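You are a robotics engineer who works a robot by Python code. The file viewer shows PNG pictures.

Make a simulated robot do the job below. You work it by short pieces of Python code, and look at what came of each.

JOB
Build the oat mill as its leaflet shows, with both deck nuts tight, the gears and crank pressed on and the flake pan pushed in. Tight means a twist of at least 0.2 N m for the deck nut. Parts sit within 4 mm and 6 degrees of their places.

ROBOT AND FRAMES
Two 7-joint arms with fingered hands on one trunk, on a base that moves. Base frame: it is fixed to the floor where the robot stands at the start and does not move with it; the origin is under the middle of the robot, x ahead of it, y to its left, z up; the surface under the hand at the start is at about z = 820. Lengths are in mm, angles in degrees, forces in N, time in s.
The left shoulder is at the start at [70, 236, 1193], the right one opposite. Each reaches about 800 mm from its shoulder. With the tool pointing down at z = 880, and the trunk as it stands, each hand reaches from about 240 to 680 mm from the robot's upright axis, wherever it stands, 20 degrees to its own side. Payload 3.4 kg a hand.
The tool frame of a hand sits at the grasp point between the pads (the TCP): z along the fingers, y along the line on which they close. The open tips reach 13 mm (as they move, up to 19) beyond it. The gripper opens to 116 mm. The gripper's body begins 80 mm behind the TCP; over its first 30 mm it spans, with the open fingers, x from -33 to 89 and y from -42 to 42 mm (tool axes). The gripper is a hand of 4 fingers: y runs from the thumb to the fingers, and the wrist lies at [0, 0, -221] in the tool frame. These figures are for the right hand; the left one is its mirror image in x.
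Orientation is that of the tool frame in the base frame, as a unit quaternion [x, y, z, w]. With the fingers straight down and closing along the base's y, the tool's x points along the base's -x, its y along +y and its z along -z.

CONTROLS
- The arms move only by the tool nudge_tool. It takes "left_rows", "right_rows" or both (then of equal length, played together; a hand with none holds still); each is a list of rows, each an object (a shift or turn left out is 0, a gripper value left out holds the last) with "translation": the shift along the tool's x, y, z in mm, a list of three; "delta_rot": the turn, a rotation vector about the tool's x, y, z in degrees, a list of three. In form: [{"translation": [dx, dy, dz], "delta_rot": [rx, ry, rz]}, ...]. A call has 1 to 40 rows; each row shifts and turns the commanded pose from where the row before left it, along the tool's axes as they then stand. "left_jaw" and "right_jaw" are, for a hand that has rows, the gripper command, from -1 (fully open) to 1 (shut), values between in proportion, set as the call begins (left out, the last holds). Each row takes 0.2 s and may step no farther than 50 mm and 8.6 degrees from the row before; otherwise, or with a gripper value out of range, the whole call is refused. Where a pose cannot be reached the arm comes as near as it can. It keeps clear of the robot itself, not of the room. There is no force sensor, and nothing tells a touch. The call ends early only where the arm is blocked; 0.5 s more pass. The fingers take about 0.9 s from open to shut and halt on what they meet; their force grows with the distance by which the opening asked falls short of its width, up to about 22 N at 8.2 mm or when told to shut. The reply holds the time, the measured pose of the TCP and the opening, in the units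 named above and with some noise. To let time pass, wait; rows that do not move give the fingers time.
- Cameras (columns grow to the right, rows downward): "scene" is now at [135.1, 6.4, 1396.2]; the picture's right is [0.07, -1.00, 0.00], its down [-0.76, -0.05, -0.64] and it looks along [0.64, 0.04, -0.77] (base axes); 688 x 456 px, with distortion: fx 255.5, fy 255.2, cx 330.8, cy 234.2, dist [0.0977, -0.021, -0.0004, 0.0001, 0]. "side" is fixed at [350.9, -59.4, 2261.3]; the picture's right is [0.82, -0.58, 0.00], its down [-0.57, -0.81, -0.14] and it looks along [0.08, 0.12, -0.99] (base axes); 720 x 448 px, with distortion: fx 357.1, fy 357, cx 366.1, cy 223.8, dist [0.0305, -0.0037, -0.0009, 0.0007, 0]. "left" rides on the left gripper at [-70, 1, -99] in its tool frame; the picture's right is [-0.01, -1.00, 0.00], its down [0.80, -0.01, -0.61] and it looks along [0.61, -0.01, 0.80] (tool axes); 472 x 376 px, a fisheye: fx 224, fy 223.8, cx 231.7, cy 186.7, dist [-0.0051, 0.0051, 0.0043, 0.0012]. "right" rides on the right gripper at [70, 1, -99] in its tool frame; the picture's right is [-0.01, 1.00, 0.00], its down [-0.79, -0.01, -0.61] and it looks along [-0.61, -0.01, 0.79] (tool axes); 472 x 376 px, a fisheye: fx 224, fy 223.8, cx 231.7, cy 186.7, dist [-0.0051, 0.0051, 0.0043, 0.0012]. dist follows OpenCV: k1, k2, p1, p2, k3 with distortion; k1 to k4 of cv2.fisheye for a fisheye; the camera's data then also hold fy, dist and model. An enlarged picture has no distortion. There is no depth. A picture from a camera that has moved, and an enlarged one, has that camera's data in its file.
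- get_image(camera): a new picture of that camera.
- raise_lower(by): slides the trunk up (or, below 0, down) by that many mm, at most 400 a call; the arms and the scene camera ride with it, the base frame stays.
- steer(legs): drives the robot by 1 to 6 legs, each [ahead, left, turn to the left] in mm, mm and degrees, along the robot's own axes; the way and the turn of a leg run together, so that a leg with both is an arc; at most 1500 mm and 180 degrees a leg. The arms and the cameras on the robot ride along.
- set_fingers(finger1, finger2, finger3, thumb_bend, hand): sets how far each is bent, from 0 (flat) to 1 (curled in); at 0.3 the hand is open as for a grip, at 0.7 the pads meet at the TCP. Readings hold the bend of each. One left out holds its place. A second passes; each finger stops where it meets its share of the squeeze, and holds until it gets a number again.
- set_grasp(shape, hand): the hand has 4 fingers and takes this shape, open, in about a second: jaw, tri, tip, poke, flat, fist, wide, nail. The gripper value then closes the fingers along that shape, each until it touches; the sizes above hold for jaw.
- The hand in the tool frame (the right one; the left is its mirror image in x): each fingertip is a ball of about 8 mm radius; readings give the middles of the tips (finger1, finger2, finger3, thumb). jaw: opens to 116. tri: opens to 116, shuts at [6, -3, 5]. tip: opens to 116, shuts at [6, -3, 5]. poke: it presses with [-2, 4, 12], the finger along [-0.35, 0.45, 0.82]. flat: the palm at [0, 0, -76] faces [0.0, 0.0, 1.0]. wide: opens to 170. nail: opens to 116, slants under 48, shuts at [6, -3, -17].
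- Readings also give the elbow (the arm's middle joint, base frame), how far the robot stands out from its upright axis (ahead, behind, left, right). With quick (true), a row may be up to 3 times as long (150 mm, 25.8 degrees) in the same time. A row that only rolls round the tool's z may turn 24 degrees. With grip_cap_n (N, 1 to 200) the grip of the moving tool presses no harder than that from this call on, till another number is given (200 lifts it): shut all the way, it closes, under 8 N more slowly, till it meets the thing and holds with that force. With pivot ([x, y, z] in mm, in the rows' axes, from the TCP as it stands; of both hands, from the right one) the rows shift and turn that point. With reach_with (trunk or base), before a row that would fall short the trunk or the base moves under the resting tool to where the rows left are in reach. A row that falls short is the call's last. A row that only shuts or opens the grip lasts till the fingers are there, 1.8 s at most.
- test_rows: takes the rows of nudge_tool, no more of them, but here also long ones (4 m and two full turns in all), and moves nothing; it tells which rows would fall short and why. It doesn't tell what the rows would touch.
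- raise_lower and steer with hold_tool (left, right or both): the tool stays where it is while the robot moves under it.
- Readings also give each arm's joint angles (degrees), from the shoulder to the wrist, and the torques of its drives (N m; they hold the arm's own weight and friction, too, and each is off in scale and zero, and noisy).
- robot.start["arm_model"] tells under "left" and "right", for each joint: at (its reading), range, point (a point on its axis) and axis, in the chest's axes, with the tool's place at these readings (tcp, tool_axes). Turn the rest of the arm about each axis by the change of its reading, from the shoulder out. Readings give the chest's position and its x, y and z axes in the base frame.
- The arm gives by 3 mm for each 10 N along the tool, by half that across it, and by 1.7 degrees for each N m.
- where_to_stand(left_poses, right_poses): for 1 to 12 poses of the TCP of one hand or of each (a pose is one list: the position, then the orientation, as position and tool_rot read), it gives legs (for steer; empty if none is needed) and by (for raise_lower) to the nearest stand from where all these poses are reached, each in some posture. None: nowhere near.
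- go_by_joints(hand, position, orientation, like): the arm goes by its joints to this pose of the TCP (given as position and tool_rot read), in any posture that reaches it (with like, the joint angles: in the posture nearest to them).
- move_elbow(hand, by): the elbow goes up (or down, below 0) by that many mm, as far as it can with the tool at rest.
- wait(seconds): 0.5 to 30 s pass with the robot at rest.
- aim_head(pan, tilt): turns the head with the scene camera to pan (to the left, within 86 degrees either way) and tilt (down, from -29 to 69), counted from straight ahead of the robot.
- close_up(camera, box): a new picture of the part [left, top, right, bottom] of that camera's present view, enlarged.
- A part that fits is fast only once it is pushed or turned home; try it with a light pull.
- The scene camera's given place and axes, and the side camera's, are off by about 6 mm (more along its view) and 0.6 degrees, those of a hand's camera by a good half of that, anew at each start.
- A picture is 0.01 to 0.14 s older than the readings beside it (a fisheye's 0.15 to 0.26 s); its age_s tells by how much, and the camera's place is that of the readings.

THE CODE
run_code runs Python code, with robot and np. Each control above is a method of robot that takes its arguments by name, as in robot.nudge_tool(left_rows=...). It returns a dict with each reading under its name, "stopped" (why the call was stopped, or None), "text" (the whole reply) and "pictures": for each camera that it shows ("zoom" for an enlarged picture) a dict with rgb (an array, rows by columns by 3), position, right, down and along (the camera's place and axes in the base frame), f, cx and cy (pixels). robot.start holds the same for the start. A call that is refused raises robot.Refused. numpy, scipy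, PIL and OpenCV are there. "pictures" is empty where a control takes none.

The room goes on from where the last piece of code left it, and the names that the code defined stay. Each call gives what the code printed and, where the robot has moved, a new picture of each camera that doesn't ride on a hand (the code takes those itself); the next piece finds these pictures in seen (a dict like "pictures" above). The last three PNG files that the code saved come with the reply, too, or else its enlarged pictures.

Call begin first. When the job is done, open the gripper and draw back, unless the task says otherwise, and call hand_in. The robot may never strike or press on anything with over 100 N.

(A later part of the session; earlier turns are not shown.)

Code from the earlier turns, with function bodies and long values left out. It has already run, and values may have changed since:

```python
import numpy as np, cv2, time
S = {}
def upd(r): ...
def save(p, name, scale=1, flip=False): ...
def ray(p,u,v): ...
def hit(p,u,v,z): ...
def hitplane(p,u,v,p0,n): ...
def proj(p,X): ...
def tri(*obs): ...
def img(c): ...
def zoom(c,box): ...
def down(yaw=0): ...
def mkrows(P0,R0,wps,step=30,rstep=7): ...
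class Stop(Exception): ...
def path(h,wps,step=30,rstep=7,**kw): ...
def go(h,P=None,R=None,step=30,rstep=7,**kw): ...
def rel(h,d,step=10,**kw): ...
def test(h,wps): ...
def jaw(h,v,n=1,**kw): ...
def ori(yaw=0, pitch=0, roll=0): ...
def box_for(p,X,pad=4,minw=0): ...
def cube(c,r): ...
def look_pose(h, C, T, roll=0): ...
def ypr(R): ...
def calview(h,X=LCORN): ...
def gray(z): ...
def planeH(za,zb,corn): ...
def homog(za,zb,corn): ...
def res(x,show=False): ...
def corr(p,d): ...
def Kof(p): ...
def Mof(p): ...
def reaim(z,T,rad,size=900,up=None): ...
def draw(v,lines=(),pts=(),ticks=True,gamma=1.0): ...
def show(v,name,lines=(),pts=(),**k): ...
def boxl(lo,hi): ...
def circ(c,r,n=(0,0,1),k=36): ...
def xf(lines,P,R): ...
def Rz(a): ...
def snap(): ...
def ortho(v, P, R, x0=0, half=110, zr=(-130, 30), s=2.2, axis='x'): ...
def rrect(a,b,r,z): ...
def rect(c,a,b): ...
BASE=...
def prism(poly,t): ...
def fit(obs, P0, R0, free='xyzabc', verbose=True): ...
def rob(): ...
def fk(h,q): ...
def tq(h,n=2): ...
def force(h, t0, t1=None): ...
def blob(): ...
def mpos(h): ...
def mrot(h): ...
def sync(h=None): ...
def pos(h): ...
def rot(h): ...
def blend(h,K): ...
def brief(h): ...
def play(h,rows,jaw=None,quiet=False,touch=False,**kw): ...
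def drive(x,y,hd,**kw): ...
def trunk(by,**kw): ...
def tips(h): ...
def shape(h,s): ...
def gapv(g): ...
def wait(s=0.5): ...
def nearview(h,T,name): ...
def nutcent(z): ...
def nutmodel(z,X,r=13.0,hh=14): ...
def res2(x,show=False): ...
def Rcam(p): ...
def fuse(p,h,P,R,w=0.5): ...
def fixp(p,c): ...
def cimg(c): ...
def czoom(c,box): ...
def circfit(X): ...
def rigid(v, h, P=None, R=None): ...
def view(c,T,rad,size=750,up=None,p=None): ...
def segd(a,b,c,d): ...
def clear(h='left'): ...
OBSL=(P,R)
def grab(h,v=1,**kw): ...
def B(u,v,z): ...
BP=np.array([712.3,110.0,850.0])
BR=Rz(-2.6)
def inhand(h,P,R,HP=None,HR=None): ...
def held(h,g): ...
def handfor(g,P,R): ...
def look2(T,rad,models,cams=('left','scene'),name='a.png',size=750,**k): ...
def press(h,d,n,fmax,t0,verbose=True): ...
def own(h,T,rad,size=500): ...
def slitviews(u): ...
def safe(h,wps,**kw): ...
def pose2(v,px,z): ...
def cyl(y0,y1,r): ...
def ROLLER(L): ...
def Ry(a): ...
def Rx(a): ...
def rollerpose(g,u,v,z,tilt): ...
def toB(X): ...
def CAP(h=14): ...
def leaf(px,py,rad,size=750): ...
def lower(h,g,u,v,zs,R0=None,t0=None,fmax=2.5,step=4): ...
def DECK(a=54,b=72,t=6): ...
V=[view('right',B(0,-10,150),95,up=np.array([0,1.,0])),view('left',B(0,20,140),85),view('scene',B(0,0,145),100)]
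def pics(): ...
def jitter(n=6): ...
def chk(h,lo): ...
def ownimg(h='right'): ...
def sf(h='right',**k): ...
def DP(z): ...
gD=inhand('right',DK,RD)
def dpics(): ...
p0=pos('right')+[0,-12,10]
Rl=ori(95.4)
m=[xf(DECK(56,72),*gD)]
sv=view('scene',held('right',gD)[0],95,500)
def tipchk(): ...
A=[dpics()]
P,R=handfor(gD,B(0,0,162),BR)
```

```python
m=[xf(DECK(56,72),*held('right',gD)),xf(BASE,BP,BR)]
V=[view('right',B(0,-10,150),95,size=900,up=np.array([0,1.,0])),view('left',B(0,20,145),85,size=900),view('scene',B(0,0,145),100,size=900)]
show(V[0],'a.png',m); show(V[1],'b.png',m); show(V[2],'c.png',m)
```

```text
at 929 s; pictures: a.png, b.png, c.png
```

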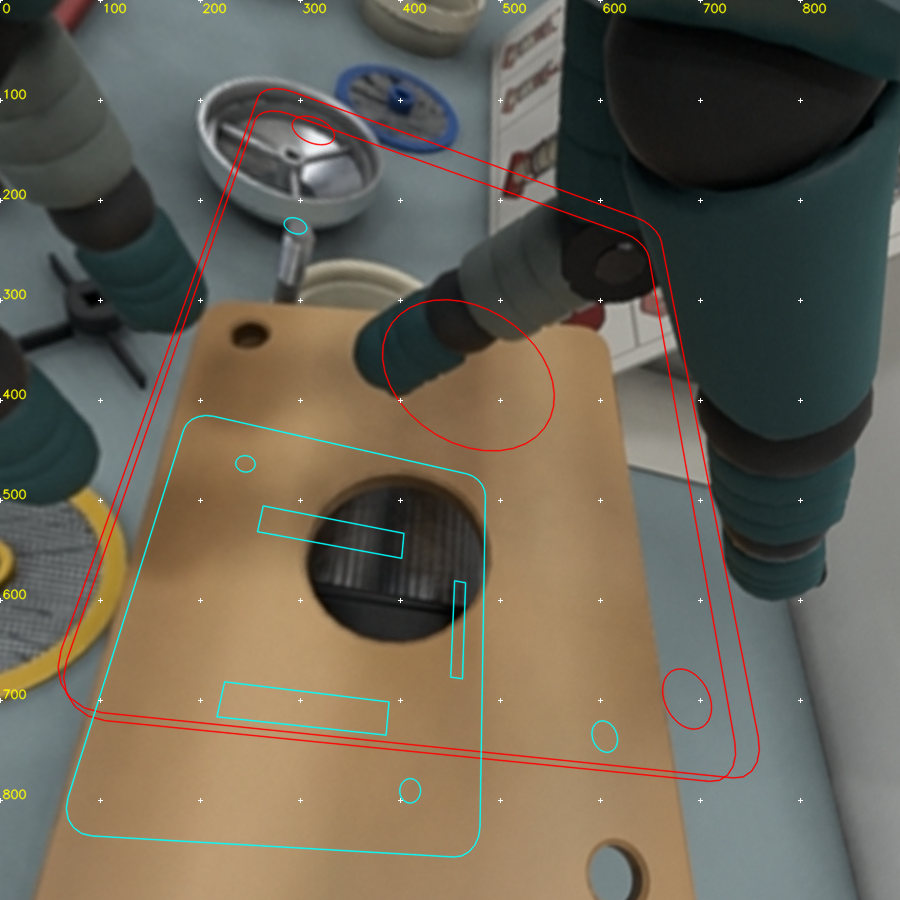

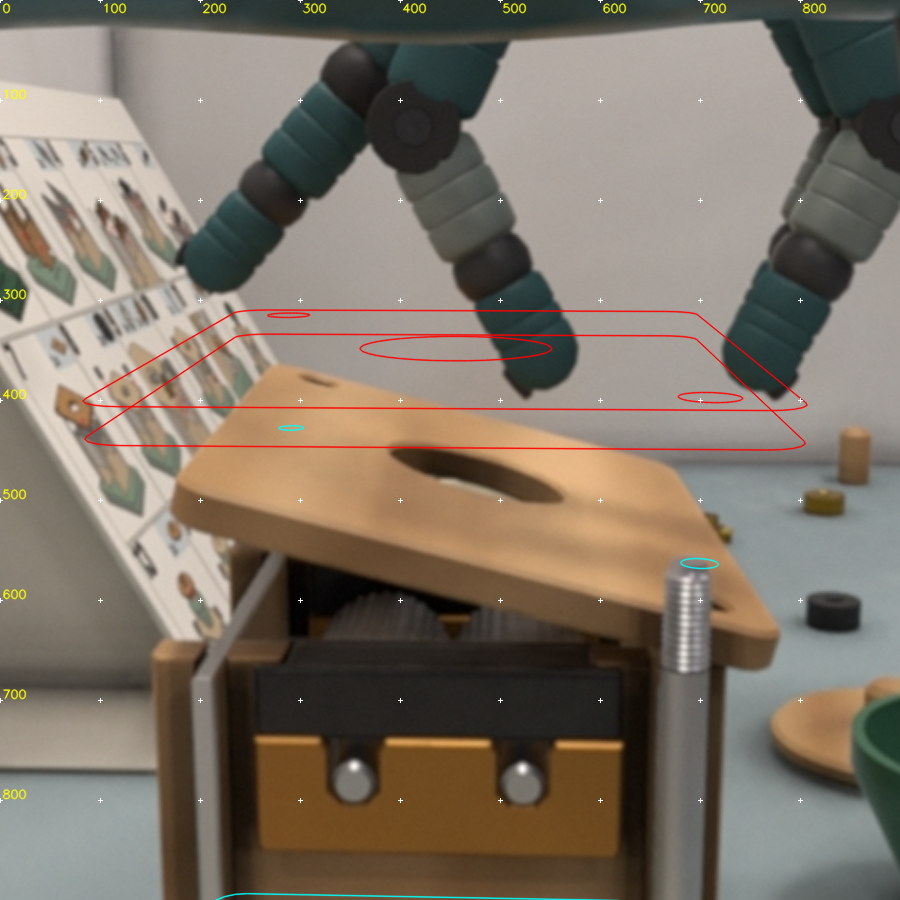

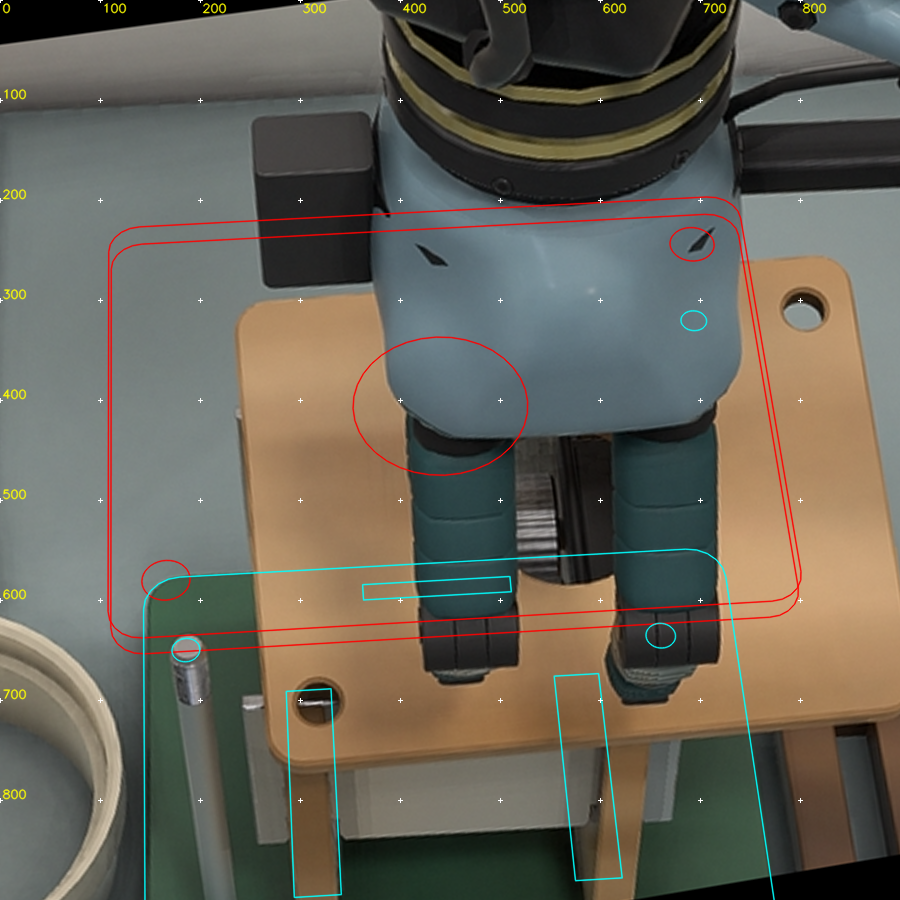

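```python
DK,RD=fit([(V[0],(250,334),[-42,60,0]),(V[0],(617,876),[42,-60,0]),(V[0],(398,558),[0,0,0]),(V[1],(318,380),[42,-60,0]),(V[1],(476,472),[0,0,0]),(V[2],(318,700),[-42,60,0]),(V[2],(805,308),[42,-60,0]),(V[2],(242,307),[53.9,69.9,0]),(V[2],(843,263),[53.9,-69.9,0])],B(0,-29,130),BR*Ry(-14),free='xyzabc')
print(toB(DK),(BR.inv()*RD).as_euler('ZYX',degrees=True))
for p in ([-56,-19,0],[-56,19,0],[56,-19,0],[56,19,0],[-56,72,-6],[56,72,-6]): print(p,toB(DK+RD.apply(p)))
m=[xf(DECK(56,72),DK,RD)]
show([V[1],V[2]],'b.png',m)
```

```text
fit [706.7  83.8 980.4] [ -0.8 -14.9  -0.7] res [0.1 1.1 1.2 0.8 0.6 0.2 0.1 0.1 1.2]
[ -4.4 -26.5 130.4] [  1.8 -14.9  -0.7]
[-56, -19, 0] [-58.  -47.2 116.2]
[-56, 19, 0] [-59.1  -9.2 115.8]
[56, -19, 0] [ 50.2 -43.7 145. ]
[56, 19, 0] [ 49.1  -5.8 144.5]
[-56, 72, -6] [-59.   43.8 109.4]
[56, 72, -6] [ 49.2  47.2 138.1]
at 929 s; pictures: b.png
```

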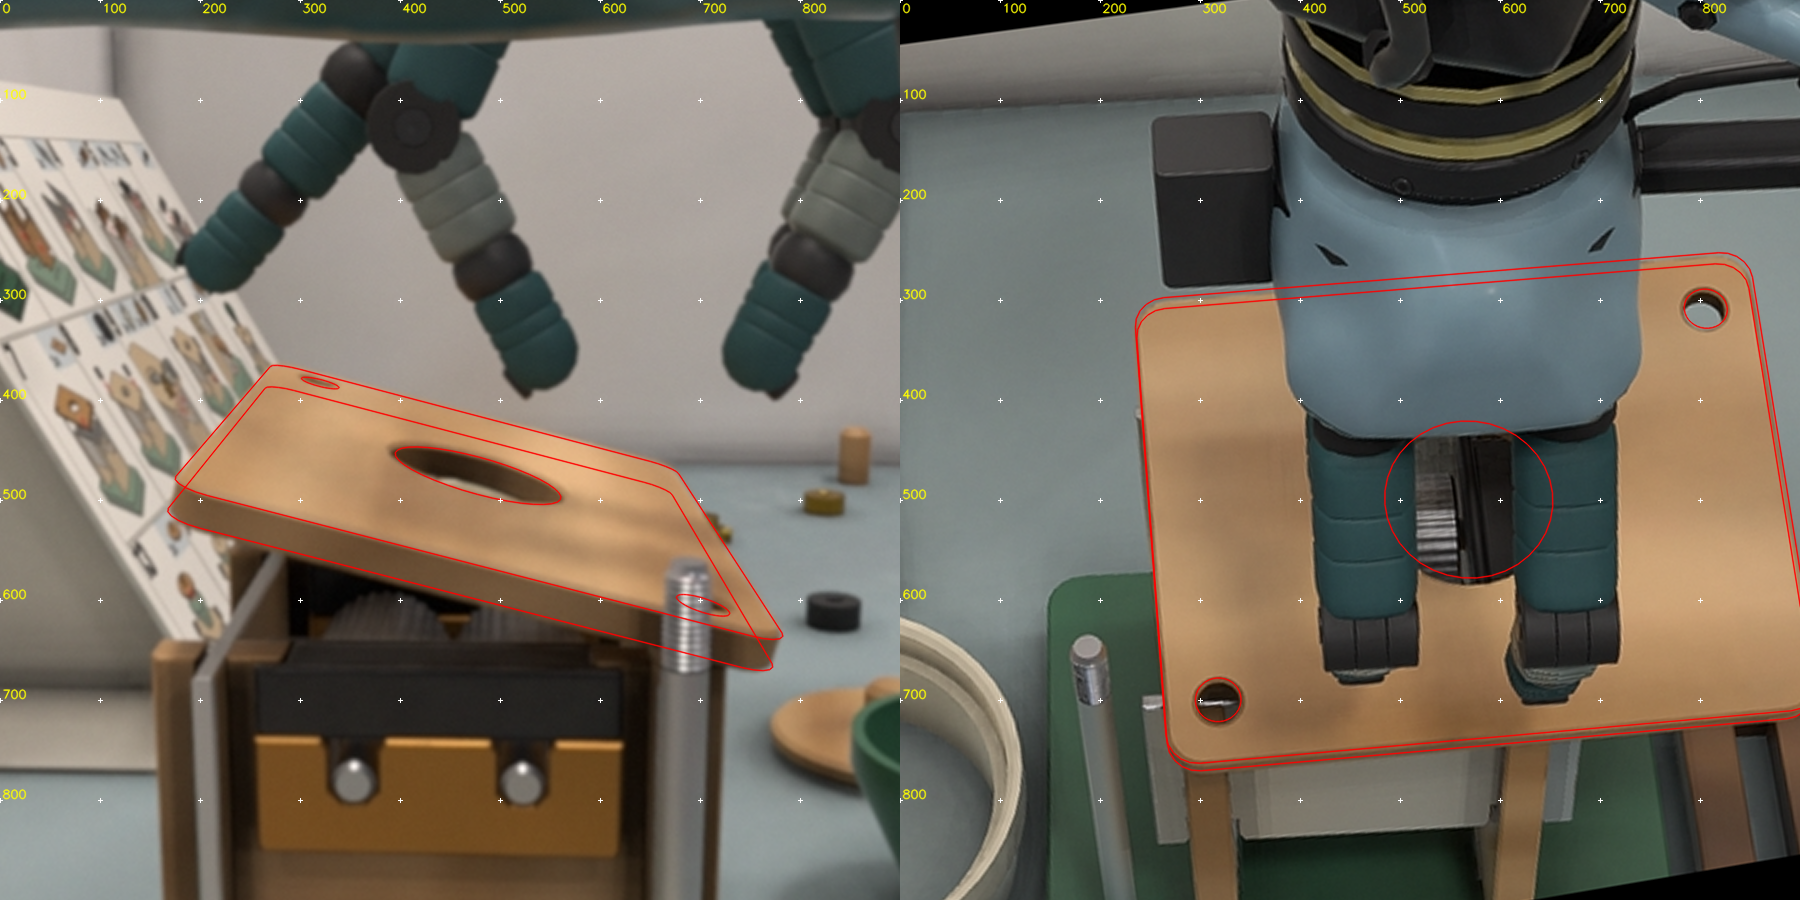

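```python
go('right',pos('right')+[0,0,25],step=10,quiet=True)
sf(finger1=0.245,finger2=0.245,finger3=0.245,thumb_bend=0.245); wait(1.5); print(S['right_fingertips'])
Rg=RD*ori(90)
def DP(z): return DK+RD.apply([0,1,z])
safe('right',[(DP(45),Rg),(DP(22),Rg)],step=10,rstep=4); t0=tq('right')
for z in (10,2,-7):
    go('right',DP(z),Rg,step=5,touch=True,quiet=True); F,tw=force('right',t0,tq('right',1)); print(z,F,tw,mpos('right')-pos('right'))
    if F[2]<-3: break
m=[xf(DECK(56,72),DK,RD)]
V=[view('right',DK+[0,-10,0],90,up=np.array([0,1.,0])),view('left',DK,85)]
show(V,'a.png',m,pts=tips('right'))
```

```text
{'finger1': 0.245, 'finger2': 0.245, 'finger3': 0.245, 'thumb_bend': 0.245} -> [[19.2, 50.3, 5.1], [-18.9, 46.4, 5.2], [-19.1, -45.7, 5.6], [18.6, -72.3, 2.5]] [0.41, 0.43, 0.44, 0.27] 106.7
[[18.4, 58.4, 4.9], [-19.0, 58.7, 5.4], [-18.8, -57.7, 5.0], [18.6, -72.3, 2.5]]
right p=[ 701.6   84.9 1001.4] meas-p=[ 0.7 -0.3 -0.4] ypr=[ 88.9   0.7 -14.8] dR=[-0.   0.1 -0.2] gap=128.4 j=[63, 26, -74, 98, -128, 91, 68] elbow=[502, -181, 1197]
10 [-0.2  0.2  0.6] 0.02 [ 0.6 -1.  -0.4]
2 [-0.3  0.1  0.6] 0.01 [ 0.1 -0.3 -0.3]
-7 [0.1 0.2 0.2] 0.05 [-0.8 -0.6  0.7]
at 941 s; pictures: scene, side, a.png
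```

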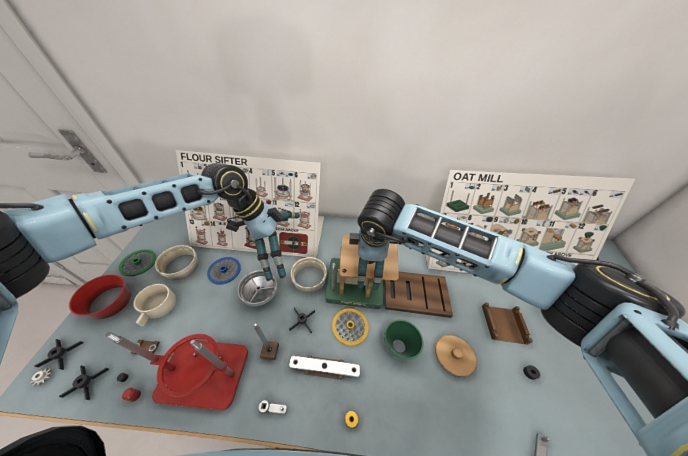

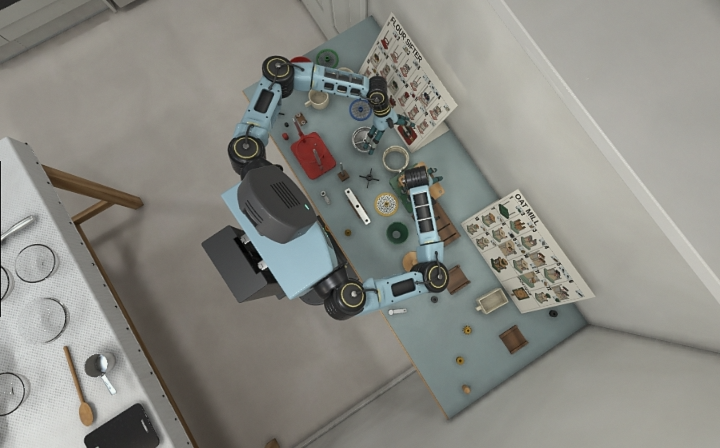

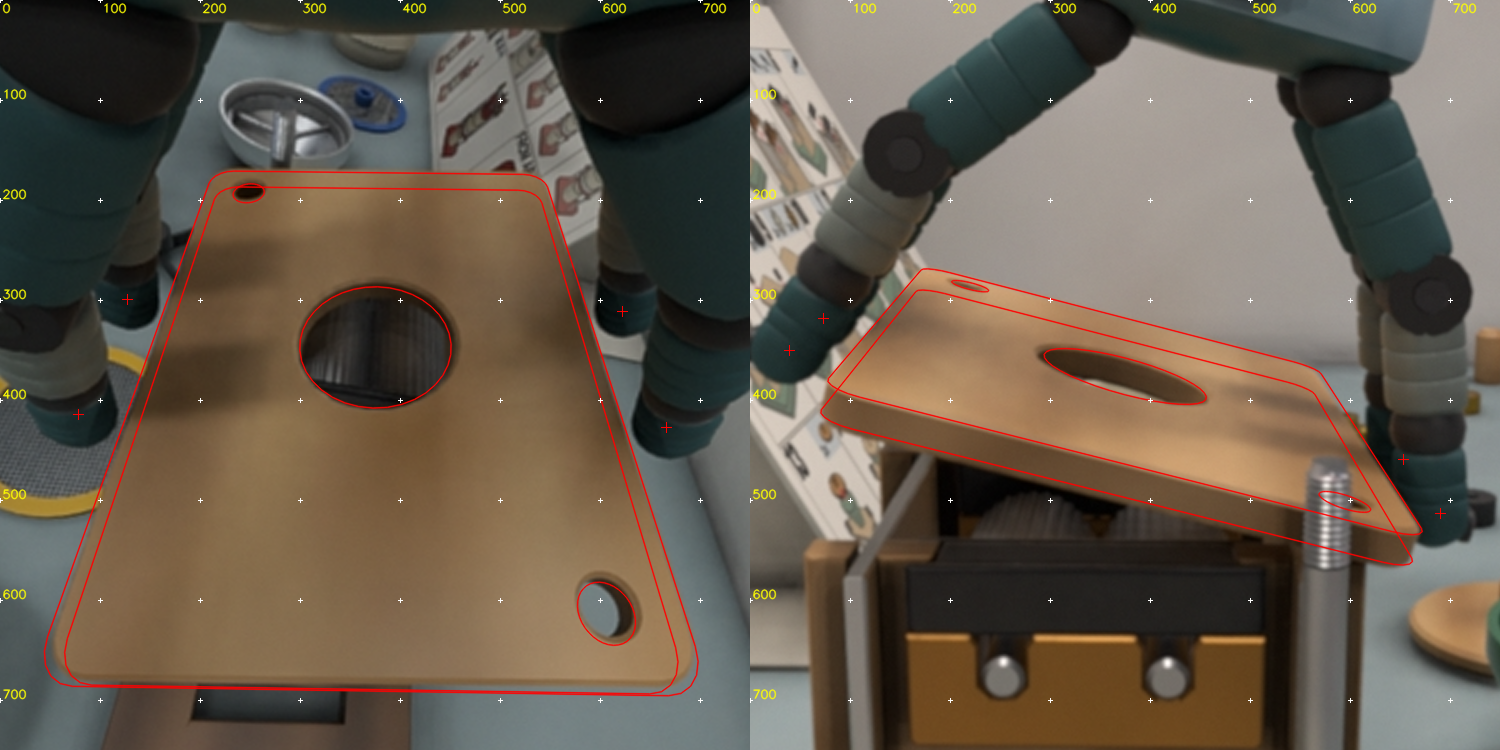

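```python
def sfw(h='right',tmax=8,**k):
    upd(robot.set_fingers(hand=h,**k)); last=None
    for i in range(int(tmax*2)):
        cur=np.array(S[h+'_fingertips'])
        if last is not None and np.abs(cur-last).max()<0.3: break
        last=cur; wait(0.5)
    print(k,'->',S[h+'_fingertips'],S[h+'_bend'])
sfw(finger1=0.34,finger2=0.34,finger3=0.34,thumb_bend=0.34); wait(0.5); print(S['right_fingertips'],force('right',t0))
gD=inhand('right',DK,RD); print(gD[0])
w1=own('right',[10,0,-5],85,750)
P,R=handfor(gD,B(-3,-26,146),BR)
go('right',pos('right')+[0,0,5],step=3,quiet=True)
go('right',P,R,step=5,rstep=4,quiet=True); print(S['right_fingertips'])
w2=own('right',[10,0,-5],85,750); vl=view('left',B(0,0,135),85)
show([w1,w2],'a.png',[xf(DECK(56,72),*gD)]); show(vl,'b.png',[xf(DECK(56,72),*held('right',gD))])
```

```text
{'finger1': 0.34, 'finger2': 0.34, 'finger3': 0.34, 'thumb_bend': 0.34} -> [[19.2, 68.0, 3.1], [-19.5, 67.7, 3.9], [-19.0, -60.7, 3.7], [19.0, -59.8, 4.7]] [0.28, 0.28, 0.33, 0.34]
[[19.2, 68.0, 3.1], [-19.5, 67.7, 3.9], [-19.0, -60.7, 3.7], [19.0, -59.8, 4.7]] (array([-0.1,  0.2, -0.8]), 0.05)
[ 1.  0. -7.]
[[19.9, 65.1, 4.7], [-18.2, 65.8, 4.4], [-18.6, -59.7, 5.1], [18.8, -61.0, 5.4]]
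at 946 s; pictures: scene, side, a.png, b.png
```

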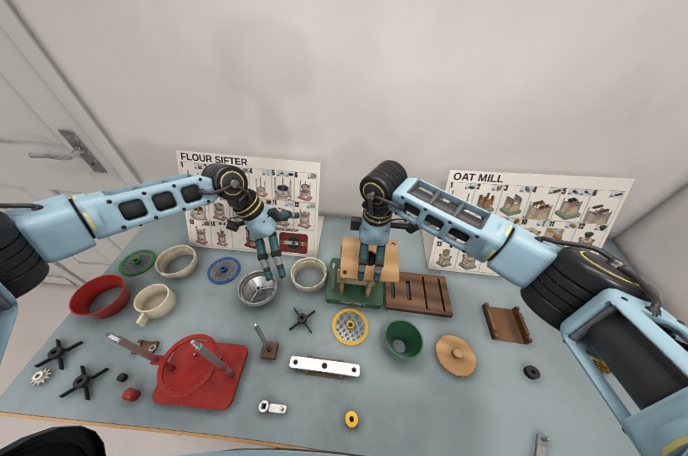

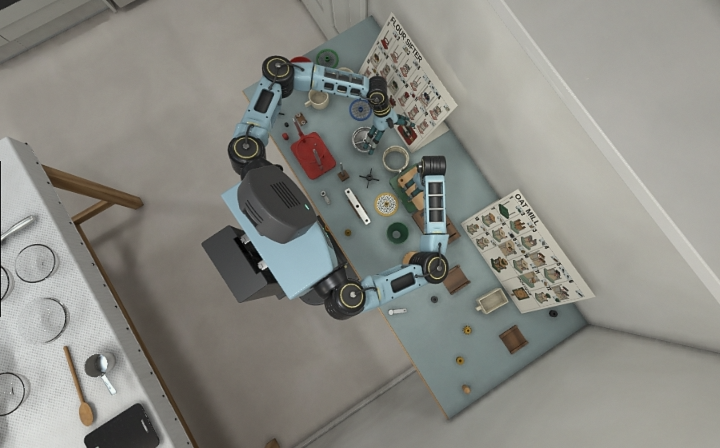

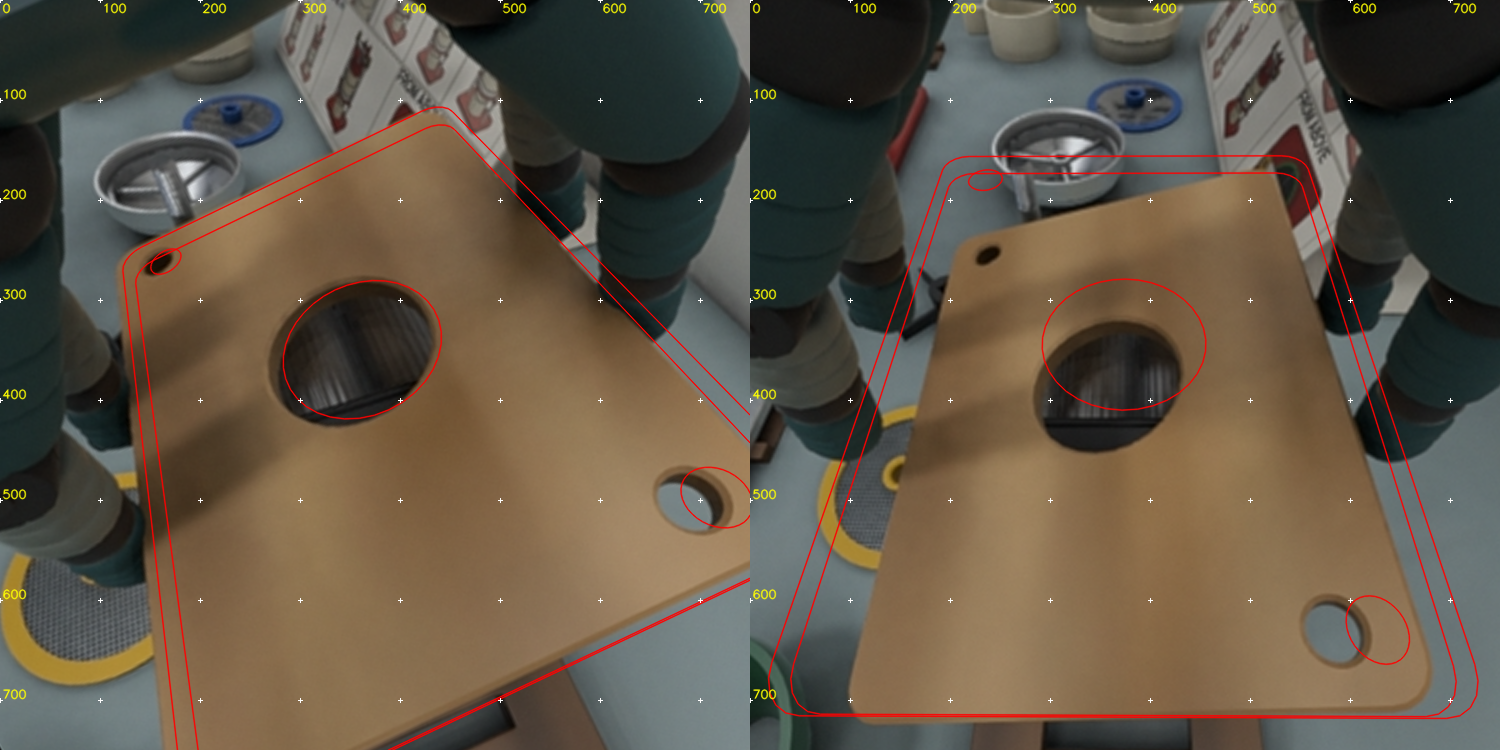

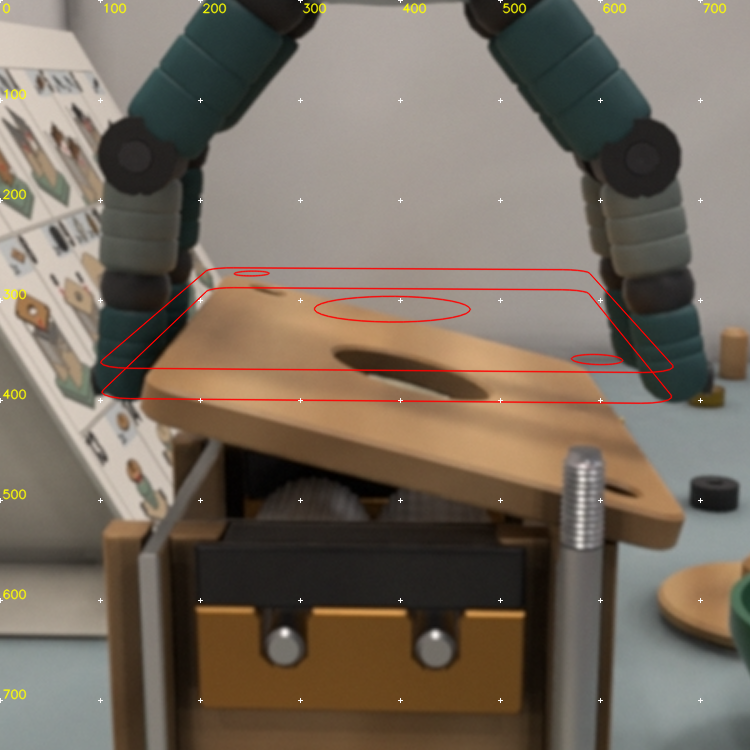

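```python
sfw(finger1=0.245,finger2=0.245,finger3=0.245,thumb_bend=0.245)
go('right',DP(14)+BR.apply([-3,0,0]),Rg,step=5,rstep=4,quiet=True); wait(0.5)
V=[view('right',DK+[0,-10,0],90,up=np.array([0,1.,0])),view('left',DK,85)]
show(V,'a.png',[xf(DECK(56,72),DK,RD)])
```

```text
{'finger1': 0.245, 'finger2': 0.245, 'finger3': 0.245, 'thumb_bend': 0.245} -> [[18.9, 71.9, 0.9], [-18.9, 71.4, 2.3], [-18.6, -71.8, 2.3], [18.9, -71.8, 3.1]] [0.24, 0.25, 0.24, 0.22]
at 951 s; pictures: scene, side, a.png
```

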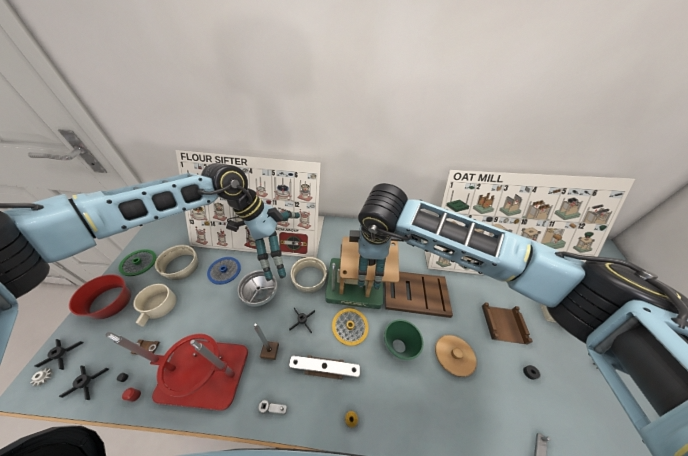

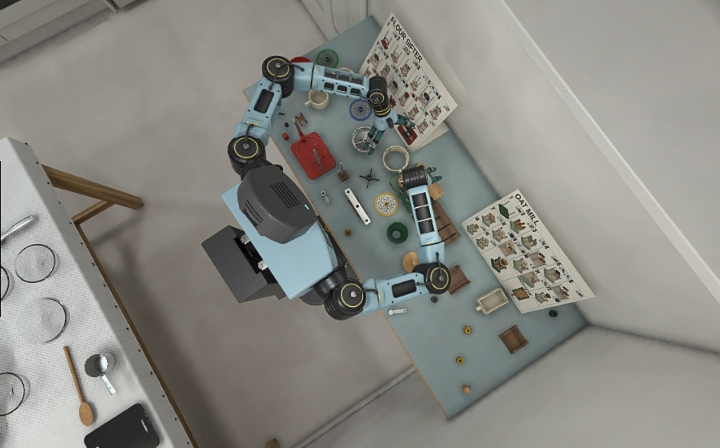

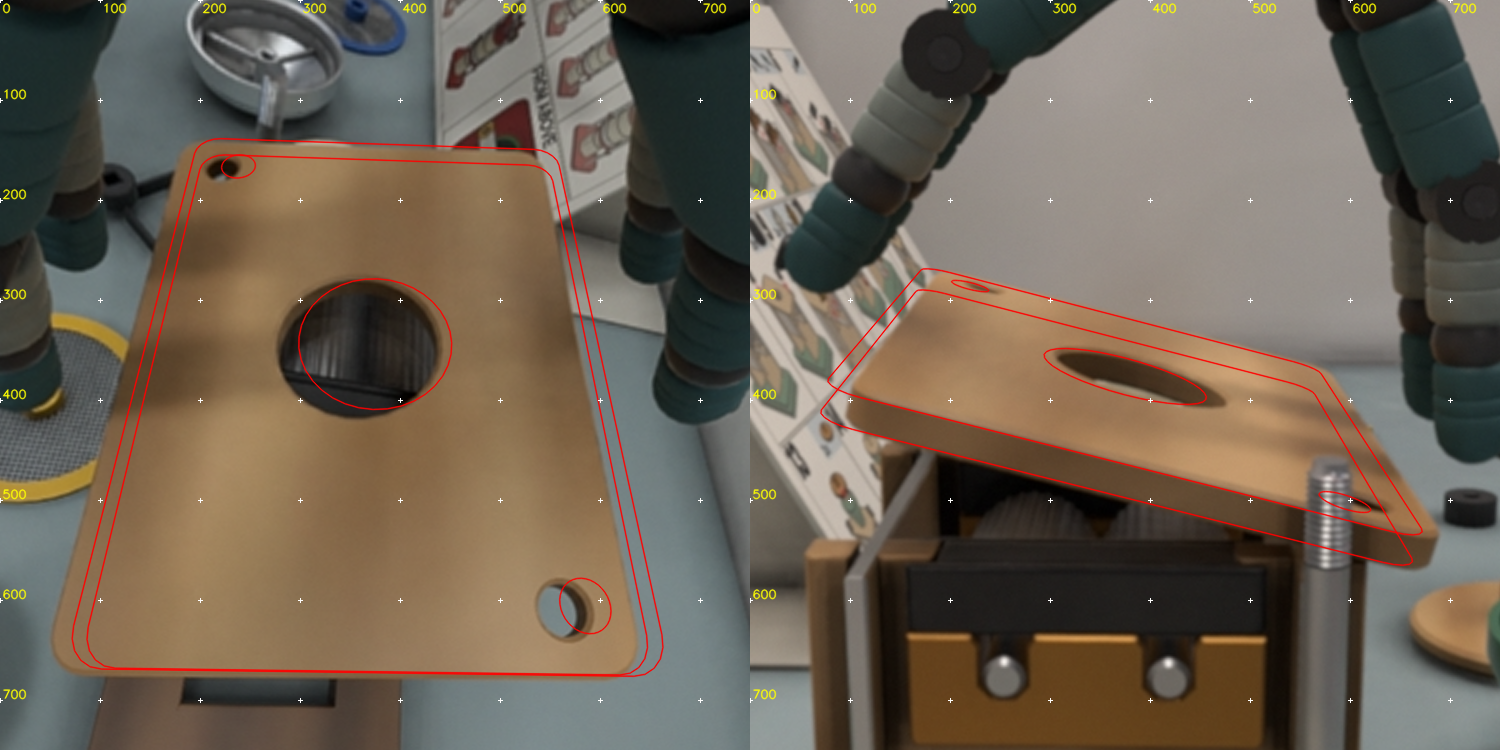

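```python
DK=DK+RD.apply([-4,0,0])
for z in (4,-6):
    go('right',DP(z),Rg,step=5,touch=True,quiet=True); F,tw=force('right',t0,tq('right',1)); print(z,F,tw,mpos('right')-pos('right'))
    if F[2]<-3: raise Stop('contact')
grab('right',gapv(107),grip_cap_n=10); wait(1.0); print(S['right_fingertips'],S['right_finger_gap'])
gD=inhand('right',DK,RD); print(gD[0])
v0=view('left',DK,85)
go('right',pos('right')+[0,0,6],step=3,quiet=True)
v1=view('left',DK,85); w2=view('right',DK+[0,-10,6],90,up=np.array([0,1.,0]))
print(S['right_fingertips'],S['right_finger_gap'])
show([w2,v1],'a.png',[xf(DECK(56,72),*held('right',gD))])
```

```text
4 [-0.1  0.1 -0.1] 0.06 [-0.7 -0.2  0.2]
-6 [0.1 0.2 0.2] 0.04 [ 0.1 -0.3 -0.3]
gap 113.3 [[19.3, 62.5, 5.1], [-18.5, 61.9, 5.4], [-17.9, -63.1, 5.1], [19.0, -63.6, 4.7]] meas-p [-0.6 -0.7  1.2]
[[19.3, 62.5, 5.1], [-18.5, 61.9, 5.4], [-17.9, -63.1, 5.1], [19.0, -63.6, 4.7]] 113.3
[ 1.  0. -6.]
[[19.3, 62.5, 5.1], [-18.5, 61.9, 5.4], [-17.9, -63.1, 5.1], [19.6, -63.3, 5.8]] 113.3
at 958 s; pictures: scene, side, a.png
```

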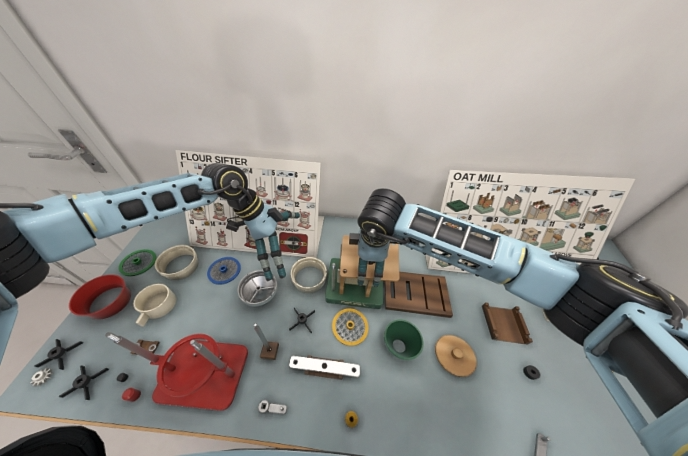

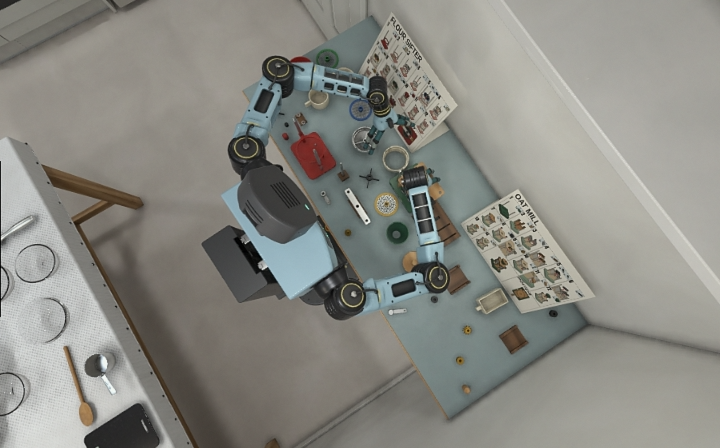

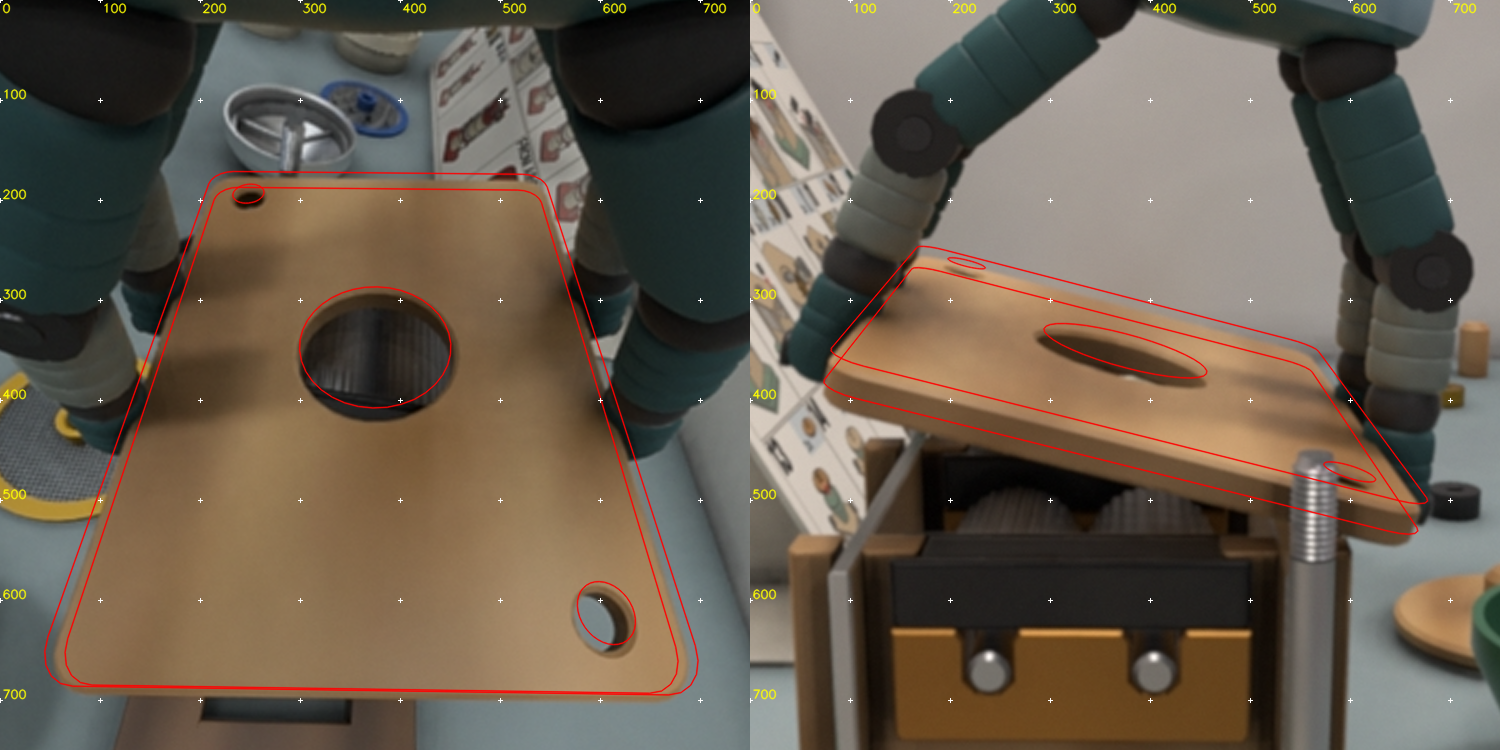

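```python
gD=(gD[0]+[0.5,0,2.3],gD[1])
P1,R1=handfor(gD,B(-3,-26,147),BR); P2,R2=handfor(gD,B(0,0,146),BR)
path('right',[(P1,R1),(P2,R2)],step=7,rstep=5); print(S['right_fingertips'])
m=[xf(DECK(56,72),*held('right',gD)),[circ(B(-42,60,134.5),3),circ(B(42,-60,134.5),3)]]
V=[view('right',B(0,-10,146),90,size=900,up=np.array([0,1.,0])),view('left',B(0,20,140),80,size=900),view('scene',B(0,0,145),95,size=900)]
show(V[0],'a.png',m); show(V[1],'b.png',m); show(V[2],'c.png',m)
```

```text
right p=[712.6 111.4 992.7] meas-p=[ 0.4 -0.2  0.8] ypr=[87.4  0.   0.1] dR=[-0.1  0.2 -0.1] gap=113.3 j=[66, 14, -72, 75, -116, 94, 59] elbow=[516, -128, 1207]
[[19.3, 62.5, 5.1], [-18.5, 61.9, 5.4], [-17.9, -63.1, 5.1], [19.6, -63.3, 5.8]]
at 960 s; pictures: scene, side, a.png, b.png, c.png
```

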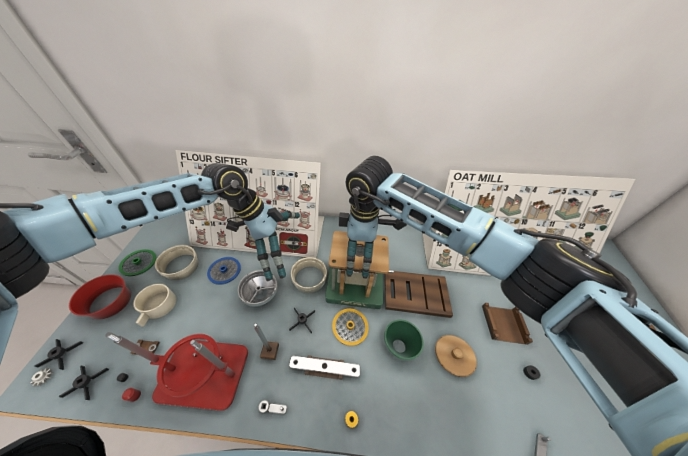

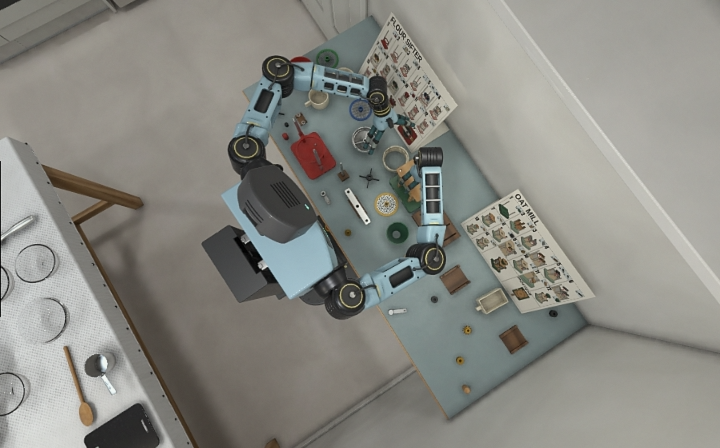

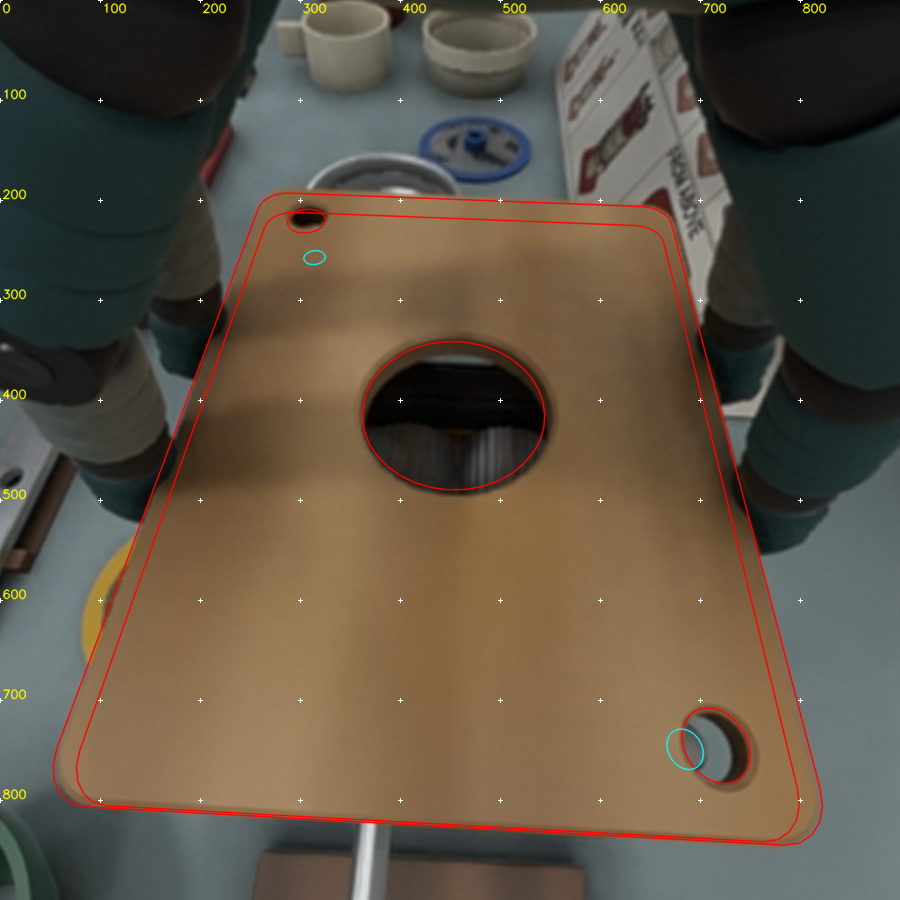

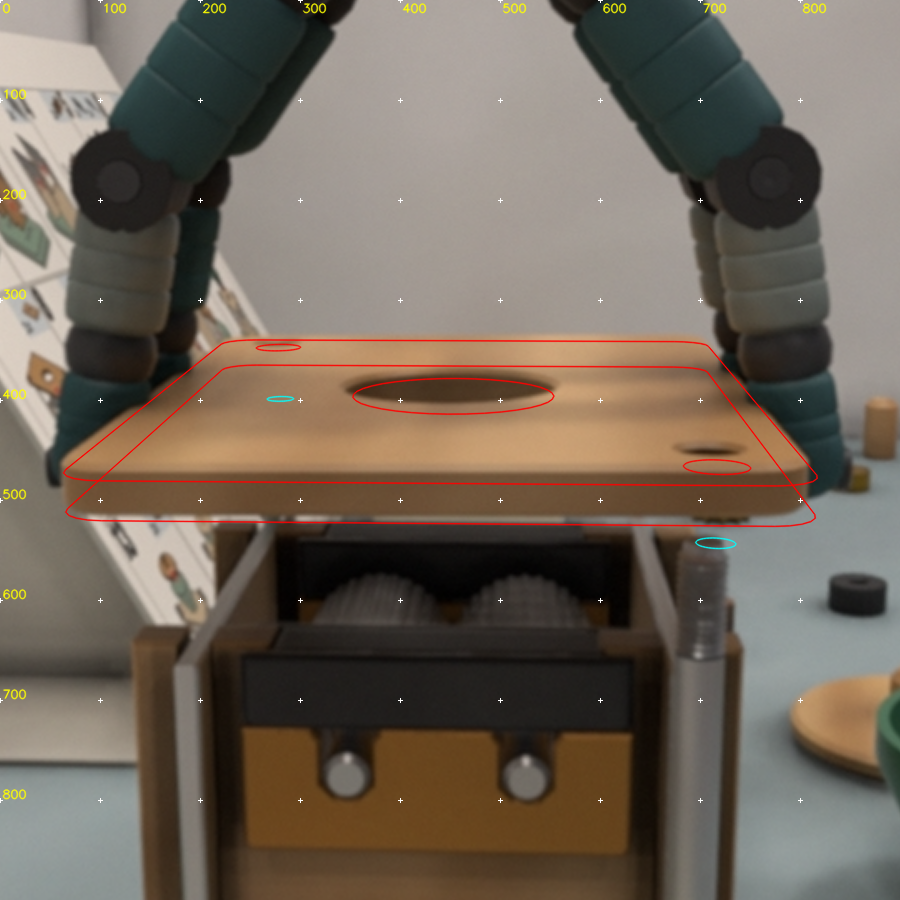

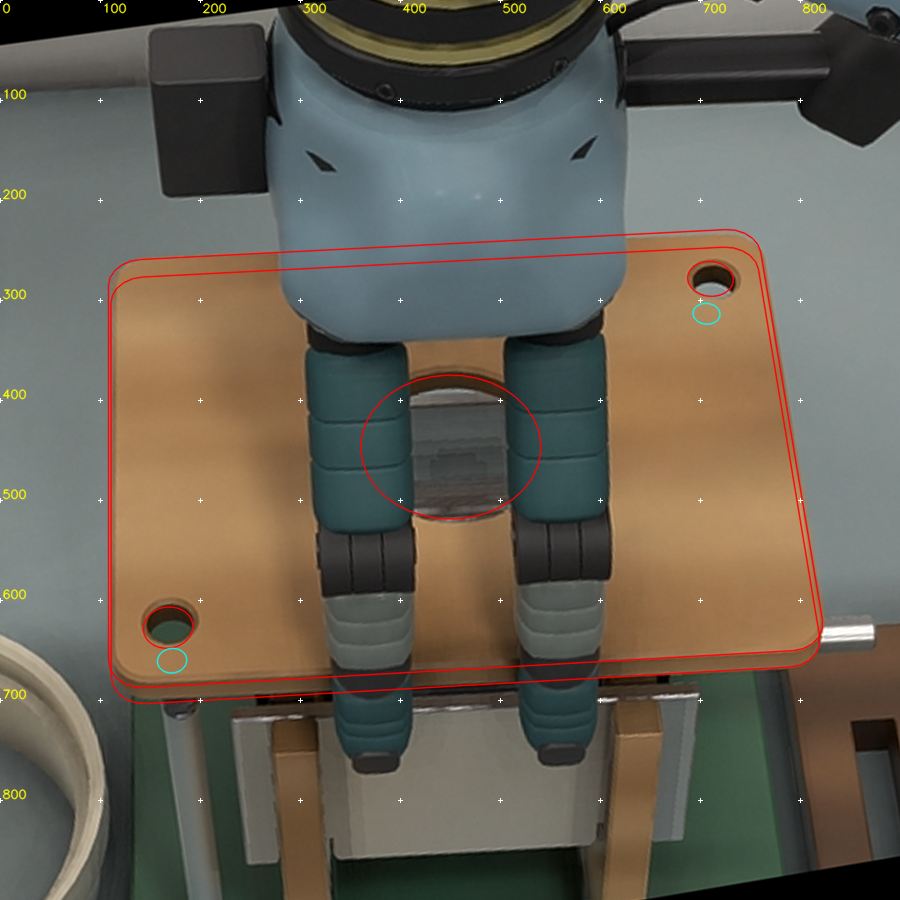

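```python
t0=tq('right',1)
ok=lower('right',gD,0.5,0.2,[140,136,130,123,118,115.5],t0=t0,fmax=2.5,step=5)
m=[xf(DECK(56,72),*held('right',gD))]
V=[view('left',B(0,20,120),80),view('scene',B(0,0,120),95)]
show(V,'a.png',m); print(S['right_fingertips'])
```

```text
140 [0.  0.1 0.2] 0.02 [0.  0.2 1.3] 113.3
136 [0.  0.1 0.4] 0.0 [ 0.6 -0.3 -1.8] 113.3
130 [ 0.1  0.2 -0.8] -0.05 [ 1.3 -0.8 -0.1] 113.3
123 [-0.   0.1  0.2] -0.06 [ 0.9 -1.   0.4] 111.6
118 [ 0.2  0.1 -0. ] -0.05 [ 0.1  0.1 -0.6] 111.6
115.5 [ 0.7  0.1 -3.5] 0.0 [0.3 0.4 1.6] 111.5
[[19.3, 62.5, 5.1], [-18.5, 61.9, 5.4], [-17.9, -63.1, 5.1], [19.2, -62.9, 4.7]]
at 968 s; pictures: scene, side, a.png
```

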